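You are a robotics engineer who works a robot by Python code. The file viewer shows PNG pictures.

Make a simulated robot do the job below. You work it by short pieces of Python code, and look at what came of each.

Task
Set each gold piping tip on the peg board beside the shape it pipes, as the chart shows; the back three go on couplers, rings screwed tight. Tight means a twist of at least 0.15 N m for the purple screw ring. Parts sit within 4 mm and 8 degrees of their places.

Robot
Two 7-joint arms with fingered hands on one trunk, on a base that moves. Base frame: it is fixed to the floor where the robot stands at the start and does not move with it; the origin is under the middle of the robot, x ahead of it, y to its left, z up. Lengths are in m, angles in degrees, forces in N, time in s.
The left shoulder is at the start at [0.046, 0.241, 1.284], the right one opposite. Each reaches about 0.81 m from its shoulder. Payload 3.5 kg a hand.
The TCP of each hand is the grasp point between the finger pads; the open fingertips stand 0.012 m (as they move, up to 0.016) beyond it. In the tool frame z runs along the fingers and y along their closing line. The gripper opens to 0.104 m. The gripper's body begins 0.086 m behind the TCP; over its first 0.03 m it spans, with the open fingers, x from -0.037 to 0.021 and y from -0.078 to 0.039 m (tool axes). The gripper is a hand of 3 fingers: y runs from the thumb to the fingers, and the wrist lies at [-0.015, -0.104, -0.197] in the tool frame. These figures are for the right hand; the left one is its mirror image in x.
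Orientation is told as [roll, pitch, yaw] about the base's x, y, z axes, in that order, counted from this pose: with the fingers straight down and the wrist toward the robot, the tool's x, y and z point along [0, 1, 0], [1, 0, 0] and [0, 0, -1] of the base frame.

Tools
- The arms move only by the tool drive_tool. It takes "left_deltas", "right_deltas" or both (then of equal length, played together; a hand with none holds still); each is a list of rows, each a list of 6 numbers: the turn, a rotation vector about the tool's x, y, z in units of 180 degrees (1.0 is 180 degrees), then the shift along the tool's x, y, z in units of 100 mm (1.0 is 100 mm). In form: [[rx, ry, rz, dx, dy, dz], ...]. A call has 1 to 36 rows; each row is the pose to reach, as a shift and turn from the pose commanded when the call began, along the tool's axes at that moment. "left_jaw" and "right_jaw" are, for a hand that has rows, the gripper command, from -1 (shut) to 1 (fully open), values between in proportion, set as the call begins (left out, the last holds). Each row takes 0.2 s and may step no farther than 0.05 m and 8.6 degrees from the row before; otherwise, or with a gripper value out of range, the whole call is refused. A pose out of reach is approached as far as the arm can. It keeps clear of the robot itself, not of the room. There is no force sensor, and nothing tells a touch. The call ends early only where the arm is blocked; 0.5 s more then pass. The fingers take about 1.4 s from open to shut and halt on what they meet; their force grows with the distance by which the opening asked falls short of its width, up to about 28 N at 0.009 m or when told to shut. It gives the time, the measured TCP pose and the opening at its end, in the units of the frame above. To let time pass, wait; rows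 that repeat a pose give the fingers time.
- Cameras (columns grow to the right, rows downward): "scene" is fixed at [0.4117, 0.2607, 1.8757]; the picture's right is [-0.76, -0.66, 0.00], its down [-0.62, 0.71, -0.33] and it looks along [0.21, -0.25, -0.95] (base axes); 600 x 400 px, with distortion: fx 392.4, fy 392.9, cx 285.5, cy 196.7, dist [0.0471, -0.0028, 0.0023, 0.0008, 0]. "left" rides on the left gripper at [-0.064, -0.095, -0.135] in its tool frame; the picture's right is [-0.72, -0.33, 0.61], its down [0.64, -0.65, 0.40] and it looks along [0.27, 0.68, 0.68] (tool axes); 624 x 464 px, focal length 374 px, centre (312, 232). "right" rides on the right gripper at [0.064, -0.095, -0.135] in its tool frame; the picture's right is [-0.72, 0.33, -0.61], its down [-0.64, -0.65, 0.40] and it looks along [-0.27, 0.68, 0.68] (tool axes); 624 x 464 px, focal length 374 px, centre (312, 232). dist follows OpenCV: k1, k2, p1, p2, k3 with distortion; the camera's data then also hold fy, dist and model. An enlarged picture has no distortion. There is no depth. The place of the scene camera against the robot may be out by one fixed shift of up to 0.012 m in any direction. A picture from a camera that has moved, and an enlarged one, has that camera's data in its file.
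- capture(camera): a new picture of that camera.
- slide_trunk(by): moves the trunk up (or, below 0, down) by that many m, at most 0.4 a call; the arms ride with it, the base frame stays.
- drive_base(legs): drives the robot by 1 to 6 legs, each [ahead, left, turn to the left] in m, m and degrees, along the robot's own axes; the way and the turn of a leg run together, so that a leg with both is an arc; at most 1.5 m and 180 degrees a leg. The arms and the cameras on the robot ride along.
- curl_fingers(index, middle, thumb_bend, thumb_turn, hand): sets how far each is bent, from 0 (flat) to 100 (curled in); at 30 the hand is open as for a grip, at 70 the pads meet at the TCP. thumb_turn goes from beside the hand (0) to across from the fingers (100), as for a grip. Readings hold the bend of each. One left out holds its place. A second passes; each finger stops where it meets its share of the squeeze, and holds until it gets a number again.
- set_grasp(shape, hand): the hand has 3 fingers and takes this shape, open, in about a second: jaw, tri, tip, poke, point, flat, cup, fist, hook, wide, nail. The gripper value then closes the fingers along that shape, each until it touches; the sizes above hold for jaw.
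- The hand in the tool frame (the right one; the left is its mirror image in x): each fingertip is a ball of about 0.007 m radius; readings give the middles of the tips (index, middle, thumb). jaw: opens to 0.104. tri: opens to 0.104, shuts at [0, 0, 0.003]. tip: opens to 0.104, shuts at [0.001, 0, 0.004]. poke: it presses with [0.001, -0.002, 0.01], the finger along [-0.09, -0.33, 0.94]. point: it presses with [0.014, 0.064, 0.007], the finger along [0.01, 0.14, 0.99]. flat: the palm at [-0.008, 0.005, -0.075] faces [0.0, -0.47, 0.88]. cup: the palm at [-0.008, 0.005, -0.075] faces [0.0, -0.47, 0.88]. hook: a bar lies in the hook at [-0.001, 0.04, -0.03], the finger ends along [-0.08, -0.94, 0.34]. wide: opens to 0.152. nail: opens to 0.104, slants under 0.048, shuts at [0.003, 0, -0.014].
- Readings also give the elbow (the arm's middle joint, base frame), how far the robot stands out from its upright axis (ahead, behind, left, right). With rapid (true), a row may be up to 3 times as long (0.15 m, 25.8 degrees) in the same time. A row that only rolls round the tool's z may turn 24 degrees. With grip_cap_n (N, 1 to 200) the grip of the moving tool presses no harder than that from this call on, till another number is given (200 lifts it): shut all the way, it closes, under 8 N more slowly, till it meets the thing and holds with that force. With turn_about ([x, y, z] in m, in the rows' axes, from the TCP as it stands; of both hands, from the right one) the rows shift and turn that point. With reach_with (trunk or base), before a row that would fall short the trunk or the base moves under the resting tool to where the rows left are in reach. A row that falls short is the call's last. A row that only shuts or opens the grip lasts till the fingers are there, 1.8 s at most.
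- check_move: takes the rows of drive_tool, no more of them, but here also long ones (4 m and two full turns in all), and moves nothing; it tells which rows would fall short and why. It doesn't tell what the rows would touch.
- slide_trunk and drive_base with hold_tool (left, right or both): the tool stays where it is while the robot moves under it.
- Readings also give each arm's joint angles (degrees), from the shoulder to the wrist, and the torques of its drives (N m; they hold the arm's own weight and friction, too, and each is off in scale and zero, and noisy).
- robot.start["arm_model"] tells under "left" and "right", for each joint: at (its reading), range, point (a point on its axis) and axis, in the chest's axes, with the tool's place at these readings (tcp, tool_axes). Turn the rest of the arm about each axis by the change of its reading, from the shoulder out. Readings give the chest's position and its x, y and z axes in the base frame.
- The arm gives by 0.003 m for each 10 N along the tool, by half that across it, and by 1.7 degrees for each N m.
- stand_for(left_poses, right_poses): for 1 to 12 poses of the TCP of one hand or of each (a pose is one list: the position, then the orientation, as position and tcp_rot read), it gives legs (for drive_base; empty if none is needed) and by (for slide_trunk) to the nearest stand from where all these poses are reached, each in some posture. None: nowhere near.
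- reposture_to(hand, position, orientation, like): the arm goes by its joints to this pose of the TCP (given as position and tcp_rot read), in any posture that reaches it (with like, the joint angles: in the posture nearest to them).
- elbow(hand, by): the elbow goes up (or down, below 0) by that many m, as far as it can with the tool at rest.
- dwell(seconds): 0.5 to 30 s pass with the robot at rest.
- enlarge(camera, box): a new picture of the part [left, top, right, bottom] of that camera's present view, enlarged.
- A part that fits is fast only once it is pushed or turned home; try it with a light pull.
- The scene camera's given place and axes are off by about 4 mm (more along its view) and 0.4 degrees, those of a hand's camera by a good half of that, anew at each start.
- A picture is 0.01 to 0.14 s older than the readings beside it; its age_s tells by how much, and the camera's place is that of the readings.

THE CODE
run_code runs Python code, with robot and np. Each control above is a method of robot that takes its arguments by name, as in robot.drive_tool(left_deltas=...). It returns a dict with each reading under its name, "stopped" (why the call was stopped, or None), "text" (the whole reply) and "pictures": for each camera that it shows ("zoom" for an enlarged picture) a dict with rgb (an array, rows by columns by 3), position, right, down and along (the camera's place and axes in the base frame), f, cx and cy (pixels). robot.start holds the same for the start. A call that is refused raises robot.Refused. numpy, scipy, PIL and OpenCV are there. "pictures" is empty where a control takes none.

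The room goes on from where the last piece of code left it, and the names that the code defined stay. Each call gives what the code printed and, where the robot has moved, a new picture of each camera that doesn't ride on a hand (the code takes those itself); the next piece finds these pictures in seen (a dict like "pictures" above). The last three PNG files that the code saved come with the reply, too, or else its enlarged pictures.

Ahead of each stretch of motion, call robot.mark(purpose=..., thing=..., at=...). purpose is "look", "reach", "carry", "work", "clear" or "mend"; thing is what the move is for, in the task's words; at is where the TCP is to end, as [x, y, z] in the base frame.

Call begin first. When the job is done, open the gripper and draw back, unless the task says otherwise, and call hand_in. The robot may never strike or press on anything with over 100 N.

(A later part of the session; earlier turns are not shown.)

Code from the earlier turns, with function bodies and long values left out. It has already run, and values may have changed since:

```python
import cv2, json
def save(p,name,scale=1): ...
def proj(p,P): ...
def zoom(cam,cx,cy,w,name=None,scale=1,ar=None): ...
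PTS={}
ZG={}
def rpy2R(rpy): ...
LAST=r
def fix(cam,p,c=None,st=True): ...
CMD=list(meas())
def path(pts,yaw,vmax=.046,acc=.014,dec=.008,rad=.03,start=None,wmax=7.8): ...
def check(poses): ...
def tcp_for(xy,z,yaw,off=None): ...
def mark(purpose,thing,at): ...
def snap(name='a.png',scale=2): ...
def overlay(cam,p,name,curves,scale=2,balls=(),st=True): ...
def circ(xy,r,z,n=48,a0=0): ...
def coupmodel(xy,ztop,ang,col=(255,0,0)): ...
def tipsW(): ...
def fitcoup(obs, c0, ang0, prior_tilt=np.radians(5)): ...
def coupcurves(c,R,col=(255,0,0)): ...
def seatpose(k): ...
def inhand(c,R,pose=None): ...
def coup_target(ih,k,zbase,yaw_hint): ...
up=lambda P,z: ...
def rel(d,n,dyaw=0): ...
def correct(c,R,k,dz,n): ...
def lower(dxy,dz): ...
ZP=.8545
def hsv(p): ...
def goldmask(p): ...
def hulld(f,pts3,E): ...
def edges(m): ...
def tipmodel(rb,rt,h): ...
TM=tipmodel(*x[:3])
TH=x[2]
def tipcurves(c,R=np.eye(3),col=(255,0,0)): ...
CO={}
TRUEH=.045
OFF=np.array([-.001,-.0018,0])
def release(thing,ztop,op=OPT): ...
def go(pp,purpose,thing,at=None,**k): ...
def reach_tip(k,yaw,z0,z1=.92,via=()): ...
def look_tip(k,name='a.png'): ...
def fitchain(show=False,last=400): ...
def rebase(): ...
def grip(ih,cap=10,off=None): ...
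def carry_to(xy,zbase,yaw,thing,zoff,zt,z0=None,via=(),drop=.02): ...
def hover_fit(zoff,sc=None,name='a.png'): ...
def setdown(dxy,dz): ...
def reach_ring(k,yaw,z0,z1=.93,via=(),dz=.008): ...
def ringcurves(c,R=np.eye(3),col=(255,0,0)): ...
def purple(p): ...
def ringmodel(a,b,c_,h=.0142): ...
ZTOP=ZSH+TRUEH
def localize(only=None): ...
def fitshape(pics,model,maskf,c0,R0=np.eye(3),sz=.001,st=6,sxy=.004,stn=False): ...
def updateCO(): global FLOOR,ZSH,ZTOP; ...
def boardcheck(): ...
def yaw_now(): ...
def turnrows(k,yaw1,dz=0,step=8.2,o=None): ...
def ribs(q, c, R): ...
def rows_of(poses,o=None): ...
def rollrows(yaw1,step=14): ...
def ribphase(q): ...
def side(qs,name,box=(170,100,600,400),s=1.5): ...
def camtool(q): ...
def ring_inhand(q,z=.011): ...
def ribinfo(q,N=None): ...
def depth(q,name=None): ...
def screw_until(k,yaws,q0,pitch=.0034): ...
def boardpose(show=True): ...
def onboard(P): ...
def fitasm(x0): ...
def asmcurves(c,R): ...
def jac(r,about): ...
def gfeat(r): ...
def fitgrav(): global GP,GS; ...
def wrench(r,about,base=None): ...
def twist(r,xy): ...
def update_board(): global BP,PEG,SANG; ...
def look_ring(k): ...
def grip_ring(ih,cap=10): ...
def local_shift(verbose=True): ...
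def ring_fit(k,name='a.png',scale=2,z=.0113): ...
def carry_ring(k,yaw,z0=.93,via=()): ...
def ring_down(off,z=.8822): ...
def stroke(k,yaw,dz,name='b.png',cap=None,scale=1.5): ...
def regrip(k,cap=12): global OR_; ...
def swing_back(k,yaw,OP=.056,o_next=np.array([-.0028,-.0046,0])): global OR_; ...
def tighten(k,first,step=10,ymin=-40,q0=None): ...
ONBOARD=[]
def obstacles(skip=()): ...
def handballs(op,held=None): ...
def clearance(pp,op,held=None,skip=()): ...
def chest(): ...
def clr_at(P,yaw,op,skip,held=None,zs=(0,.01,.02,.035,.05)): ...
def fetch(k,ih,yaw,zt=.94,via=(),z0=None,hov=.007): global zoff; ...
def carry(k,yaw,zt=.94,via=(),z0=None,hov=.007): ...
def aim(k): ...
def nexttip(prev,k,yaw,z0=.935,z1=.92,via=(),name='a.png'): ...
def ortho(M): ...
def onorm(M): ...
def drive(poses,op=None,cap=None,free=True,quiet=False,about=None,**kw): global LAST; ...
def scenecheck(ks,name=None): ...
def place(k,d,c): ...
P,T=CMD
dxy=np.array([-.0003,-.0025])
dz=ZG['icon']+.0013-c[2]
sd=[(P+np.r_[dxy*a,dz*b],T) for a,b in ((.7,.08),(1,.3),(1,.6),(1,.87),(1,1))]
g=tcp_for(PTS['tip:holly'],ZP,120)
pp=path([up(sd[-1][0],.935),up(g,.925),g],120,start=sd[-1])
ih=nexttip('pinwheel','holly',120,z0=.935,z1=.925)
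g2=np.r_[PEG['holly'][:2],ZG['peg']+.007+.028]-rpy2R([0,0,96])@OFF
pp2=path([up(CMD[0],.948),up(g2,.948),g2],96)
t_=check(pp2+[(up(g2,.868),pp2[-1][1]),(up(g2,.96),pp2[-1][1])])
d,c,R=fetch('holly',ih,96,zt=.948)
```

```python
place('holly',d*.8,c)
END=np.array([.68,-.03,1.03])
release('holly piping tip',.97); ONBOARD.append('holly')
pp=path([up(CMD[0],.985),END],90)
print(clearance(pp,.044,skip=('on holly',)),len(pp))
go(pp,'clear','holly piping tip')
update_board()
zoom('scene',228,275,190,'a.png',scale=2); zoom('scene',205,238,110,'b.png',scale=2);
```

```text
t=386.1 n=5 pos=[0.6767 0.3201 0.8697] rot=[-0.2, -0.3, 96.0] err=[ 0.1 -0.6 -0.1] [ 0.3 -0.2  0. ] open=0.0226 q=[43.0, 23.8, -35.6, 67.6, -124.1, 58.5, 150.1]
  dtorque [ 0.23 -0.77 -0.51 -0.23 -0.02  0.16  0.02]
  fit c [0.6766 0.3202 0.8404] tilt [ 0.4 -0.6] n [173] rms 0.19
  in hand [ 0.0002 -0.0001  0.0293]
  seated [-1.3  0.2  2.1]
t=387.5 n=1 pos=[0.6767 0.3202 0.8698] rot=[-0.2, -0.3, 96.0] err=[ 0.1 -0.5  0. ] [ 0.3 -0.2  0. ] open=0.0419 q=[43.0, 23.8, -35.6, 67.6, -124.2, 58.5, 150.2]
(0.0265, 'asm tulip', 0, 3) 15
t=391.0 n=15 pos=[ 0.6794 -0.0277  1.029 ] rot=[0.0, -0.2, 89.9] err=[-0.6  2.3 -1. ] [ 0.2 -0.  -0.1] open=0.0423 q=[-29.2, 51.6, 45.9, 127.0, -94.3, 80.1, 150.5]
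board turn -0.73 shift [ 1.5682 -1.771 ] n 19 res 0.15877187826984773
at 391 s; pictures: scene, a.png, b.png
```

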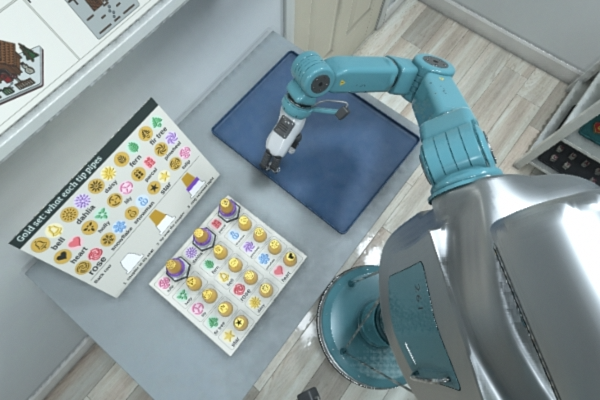

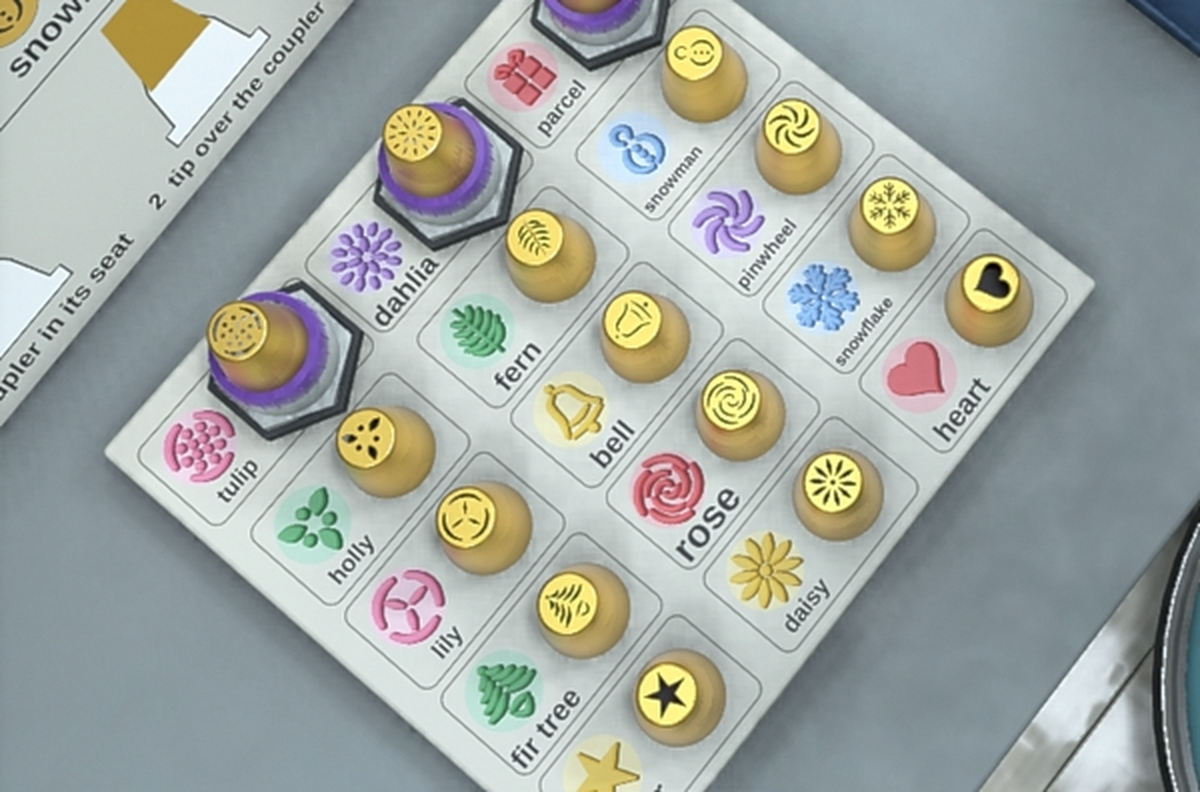

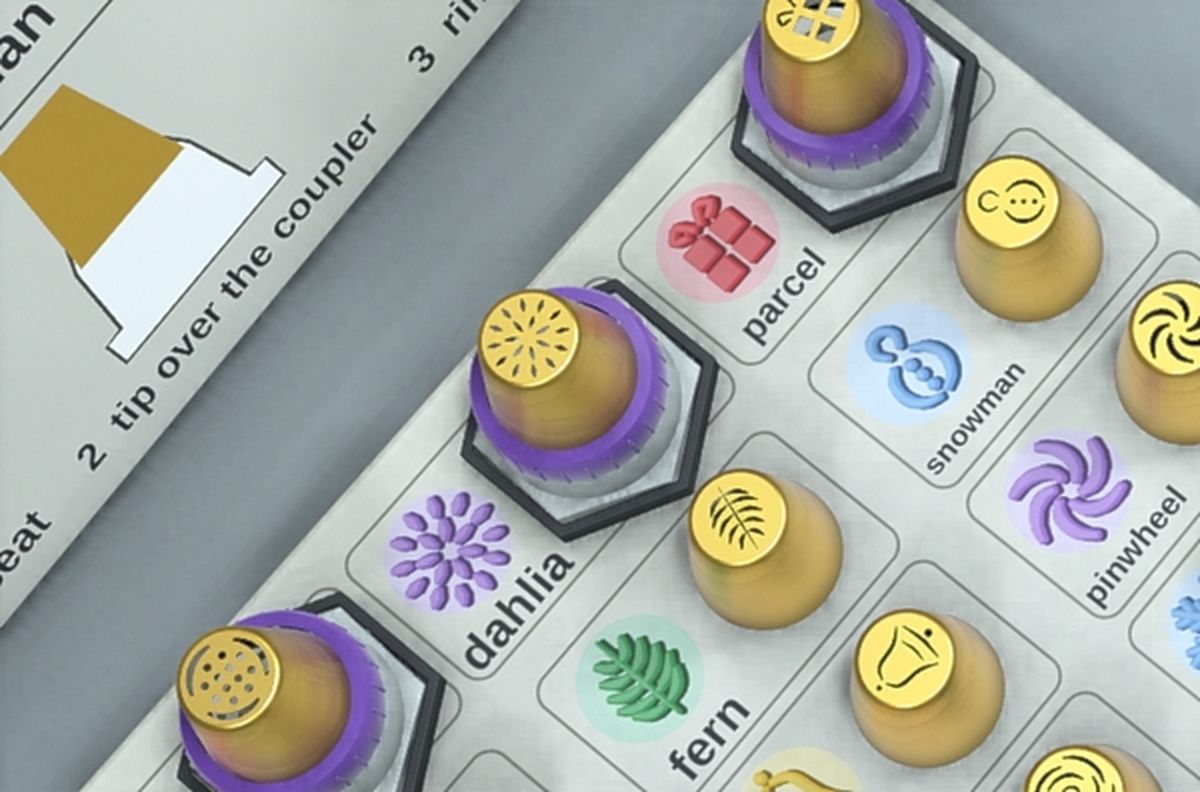

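```python
def topfit(cam,q,P):
    c=fix(cam,q); g,ok=ortho(cam,q,P,.02,.0002,color=True)
    g=g.astype(float); n=g.shape[0]//2; best=None
    gm=cv2.GaussianBlur(g,(0,0),1.2)
    a=np.linspace(0,2*np.pi,90,endpoint=False)
    for r in np.arange(54,64,1.):
        for dy in np.arange(-22,22.1,1):
            xs=np.arange(-22,22.1,1)[:,None]
            f=lambda rr:cv2.remap(gm.astype(np.float32),(n+xs+rr*np.cos(a)).astype(np.float32),(n+dy+0*xs+rr*np.sin(a)).astype(np.float32),cv2.INTER_LINEAR)
            s=np.clip((f(r-3)-f(r+3))[...,:2].sum(-1),-60,80).mean(1); i=s.argmax()
            if best is None or s[i]>best[0]: best=(s[i],-dy*.2,-xs[i,0]*.2,r*.2)
    return best
p0=zoom('scene',235,280,170)
for k,P in [(k,up(PEG[k],ZG['icon']+TRUEH)) for k in PEG]+[(k,up(CO[k],ZTOP)) for k in CO]:
    uv=proj(fix('scene',p0),P[None])[0]; cx,cy=235+(uv[0]-300)*170/600,280+(uv[1]-200)*170/600
    q=zoom('scene',cx,cy,100); b=topfit('scene',q,P)
    print(f'{k:10s} top off dx {b[1]:5.1f} dy {b[2]:5.1f} r {b[3]:.1f} score {b[0]:.0f}')
for cam,nm in (('left','a.png'),('right','b.png')):
    save(robot.capture(camera=cam)['pictures'][cam],nm,1)
zoom('scene',215,228,100,'c.png',scale=2);
```

```text
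bell       top off dx   0.4 dy   0.6 r 10.8 score 80
daisy      top off dx   1.0 dy   0.2 r 10.8 score 80
fern       top off dx   1.0 dy  -0.6 r 10.8 score 80
fir        top off dx  -0.0 dy  -1.0 r 10.8 score 80
heart      top off dx   0.8 dy   0.2 r 10.8 score 80
holly      top off dx  -0.4 dy   0.6 r 10.8 score 80
lily       top off dx   0.8 dy  -0.8 r 10.8 score 80
pinwheel   top off dx   0.8 dy  -0.0 r 10.8 score 80
rose       top off dx   1.0 dy   0.4 r 10.8 score 80
snowflake  top off dx   0.6 dy   0.8 r 10.8 score 80
snowman    top off dx   0.6 dy   0.8 r 10.8 score 80
star       top off dx   0.8 dy   0.8 r 10.8 score 80
parcel     top off dx  -0.0 dy   0.2 r 10.8 score 80
dahlia     top off dx  -0.4 dy   0.4 r 10.8 score 80
tulip      top off dx  -0.6 dy   0.2 r 10.8 score 80
at 391 s; pictures: a.png, b.png, c.png
```

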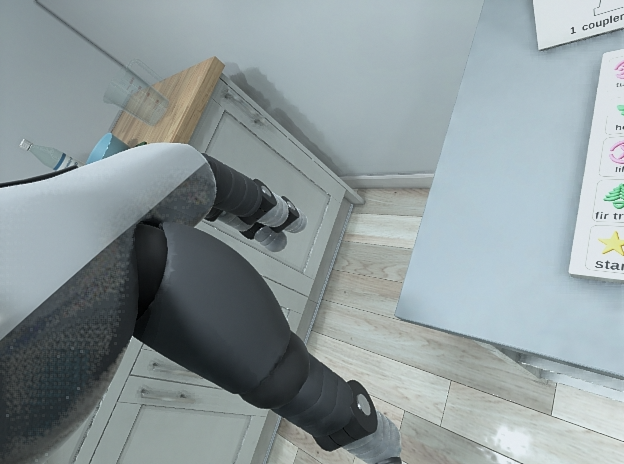

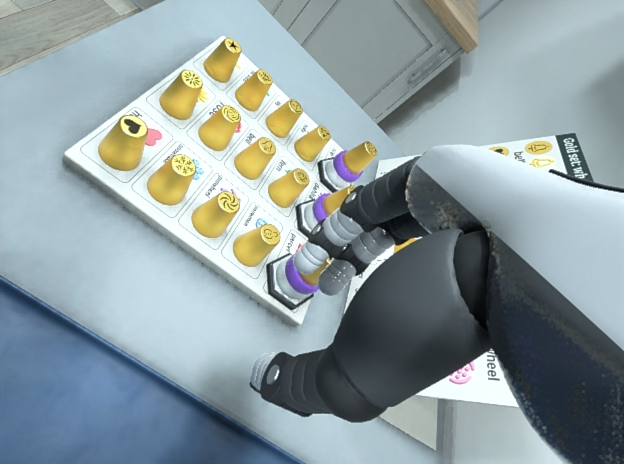

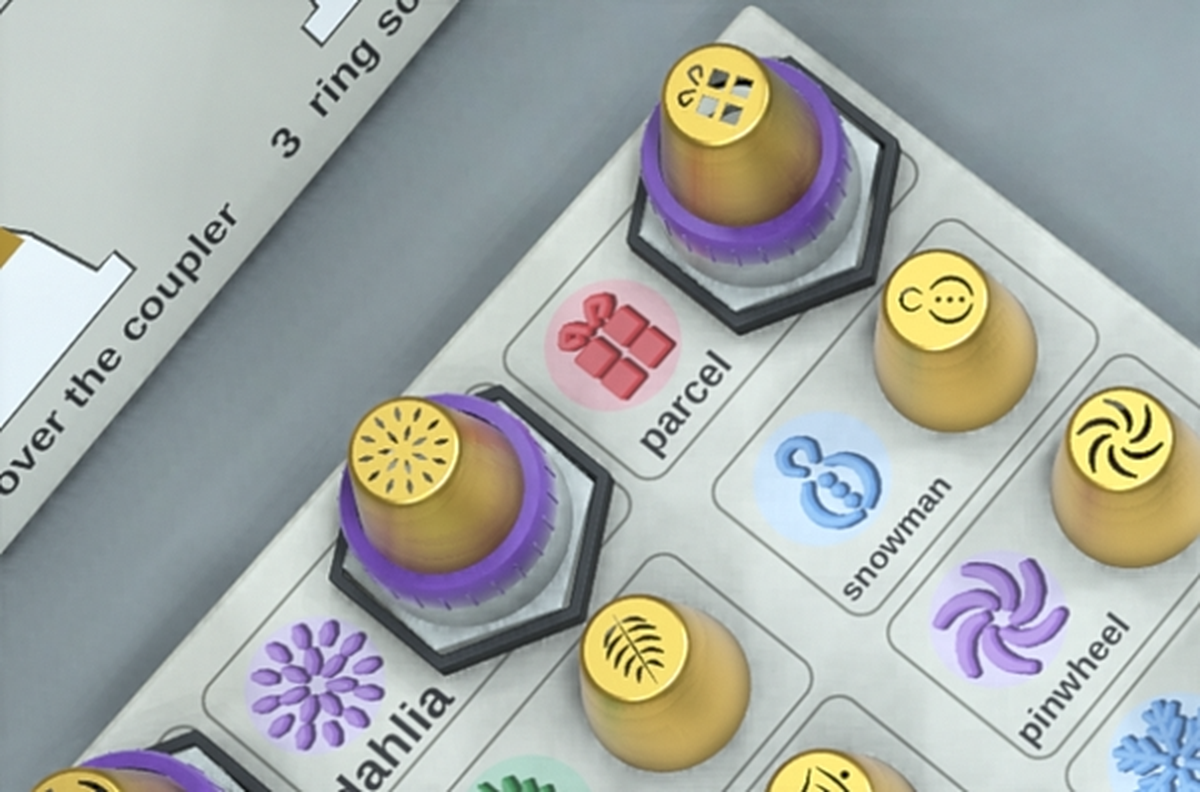

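```python
pr=robot.capture(camera='right')['pictures']['right']; cr=fix('right',pr)
for k,P in [(k,up(PEG[k],ZG['icon'])) for k in PEG]+[('tulip',up(CO['tulip'],ZTOP-TRUEH))]:
    uv=proj(cr,(P+[0,0,.022])[None])[0]; qr=zoom('right',uv[0],uv[1],120)
    uv=proj(fix('scene',p0),(P+[0,0,.02])[None])[0]; qs=zoom('scene',235+(uv[0]-300)*170/600,280+(uv[1]-200)*170/600,100)
    print(k,end='')
    c,R=fitshape([('right',qr),('scene',qs)],TM,goldmask,P+[0,0,TRUEH-TH],sz=.003,st=3.)
    print('     off',((c+[0,0,TH-TRUEH]-P)*1e3).round(1))
zoom('right',230,165,300,'a.png',scale=2); zoom('right',310,240,170,'b.png',scale=2);
```

```text
bell  fit c [0.6287 0.219  0.8391] tilt [1.6 2.2] n [134, 48] rms 0.25
     off [-1.6  1.3  0.9]
daisy  fit c [0.5258 0.2131 0.8396] tilt [1.6 2.6] n [139, 44] rms 0.21
     off [-0.9  0.4  1.3]
fern  fit c [0.6815 0.2206 0.8391] tilt [1.5 2.1] n [125, 51] rms 0.29
     off [-0.7  0.4  0.9]
fir  fit c [0.5723 0.3141 0.8395] tilt [1.3 2.4] n [123, 44] rms 0.36
     off [-2.  -0.6  1.2]
heart  fit c [0.5306 0.1129 0.8392] tilt [-0.1  2.2] n [174, 46] rms 0.22
     off [-1.1 -0.1  0.9]
holly  fit c [0.6759 0.321  0.8394] tilt [0.4 2.4] n [111, 51] rms 0.36
     off [-2.   1.   1.2]
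lily  fit c [0.6247 0.3166 0.8394] tilt [0.5 2.5] n [120, 49] rms 0.35
     off [-1.1 -0.5  1.2]
pinwheel  fit c [0.634  0.1178 0.8392] tilt [0.6 2.1] n [156, 48] rms 0.21
     off [-1.1  0.1  0.9]
rose  fit c [0.5774 0.2159 0.8394] tilt [1.5 2.3] n [135, 45] rms 0.27
     off [-1.1  0.8  1.2]
snowflake  fit c [0.582  0.1159 0.8392] tilt [0.3 2. ] n [159, 51] rms 0.21
     off [-1.4  0.7  1. ]
snowman  fit c [0.6854 0.1212 0.8394] tilt [0.9 2. ] n [155, 50] rms 0.25
     off [-1.3  1.1  1.2]
star  fit c [0.5208 0.3131 0.839 ] tilt [-0.5  2.3] n [114, 39] rms 0.33
     off [-1.3  0.9  0.7]
tulip  fit c [0.738  0.3231 0.8719] tilt [ 0.6 -3.9] n [69, 59] rms 0.3
     off [ 2.4  1.2 -0.6]
at 391 s; pictures: a.png, b.png
```

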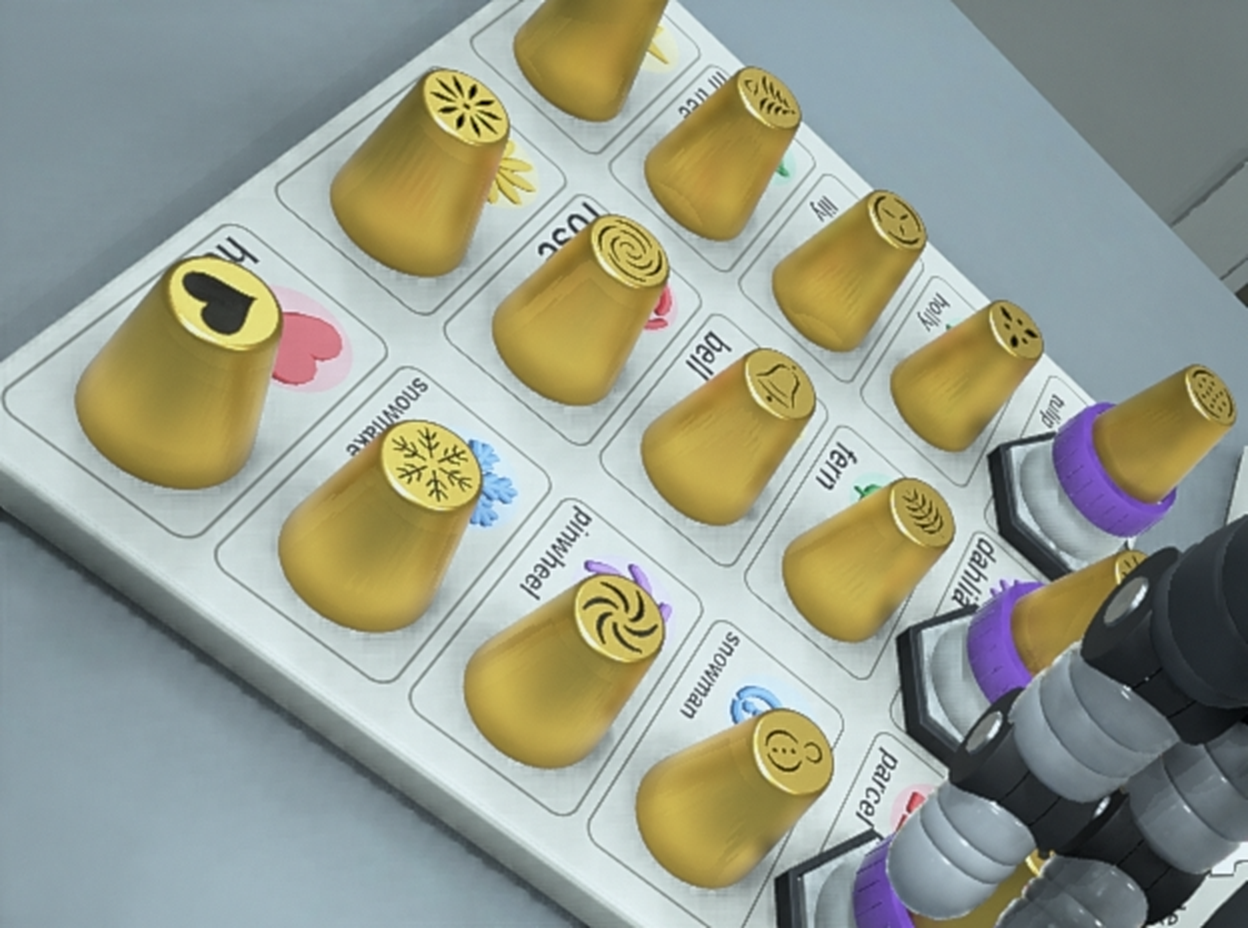

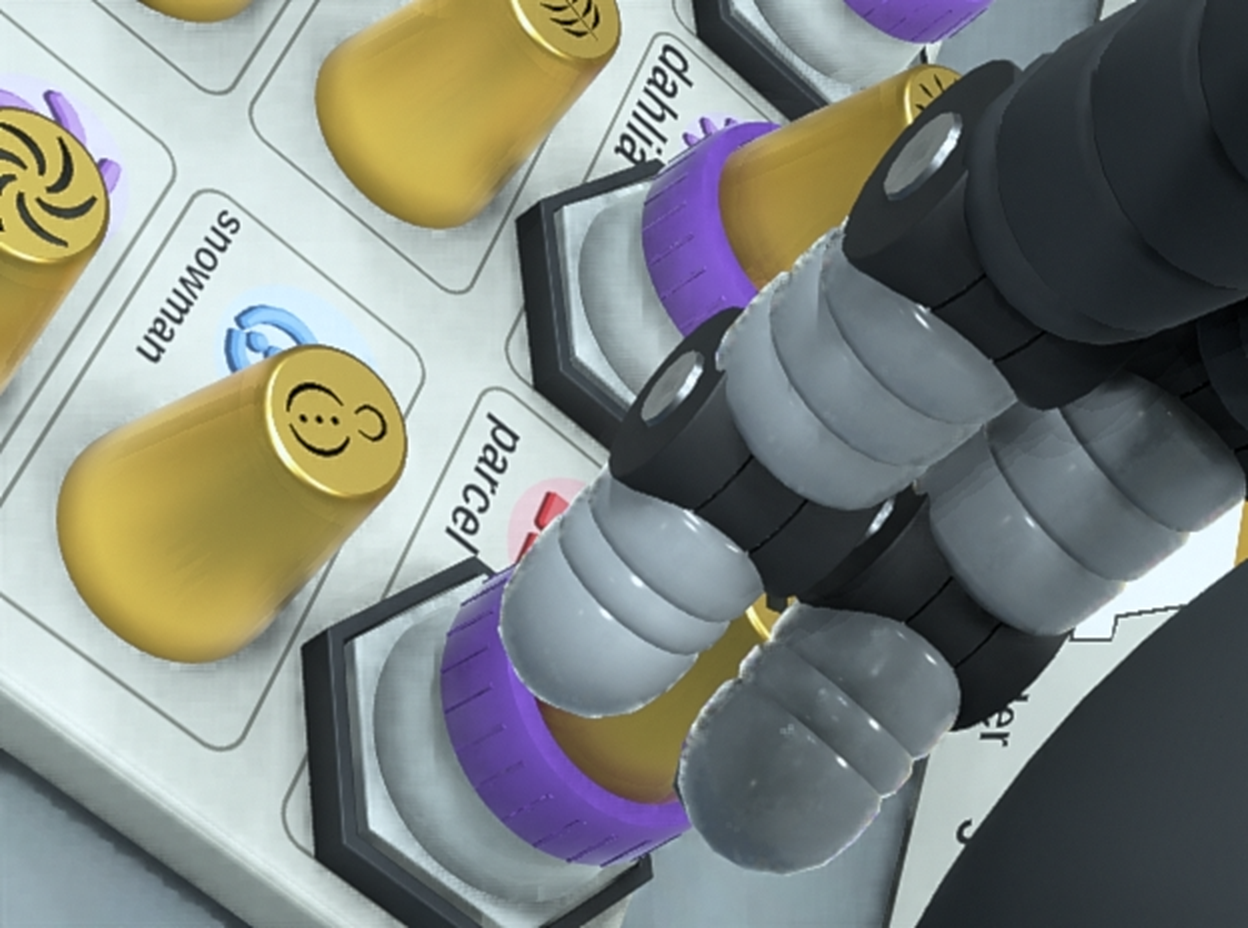

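```python
mark('clear','holly piping tip',CMD[0])
r=robot.drive_tool(right_deltas=[[0,0,0,0,0,0]],right_jaw=1.0); print(r['right_opening'],r['right_position'],r['stopped'])
zoom('scene',228,272,250,'a.png',scale=2);
```

```text
0.0966 [0.6794, -0.0277, 1.029] None
at 397 s; pictures: scene, a.png
```

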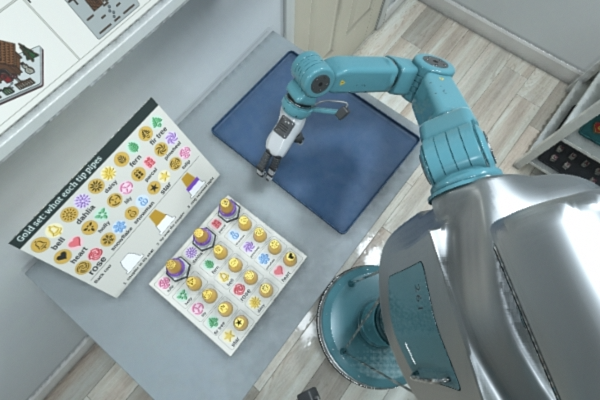

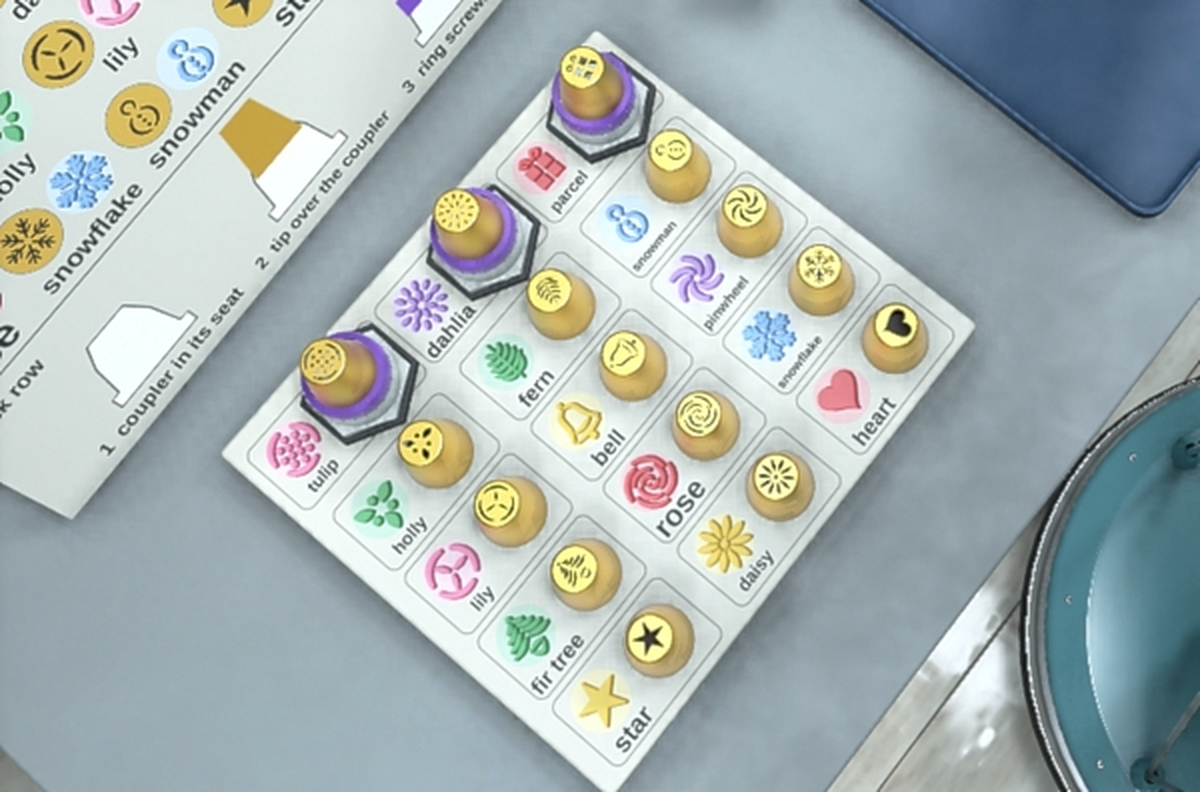

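Request:
hand_in()

```text
Handed in.
```

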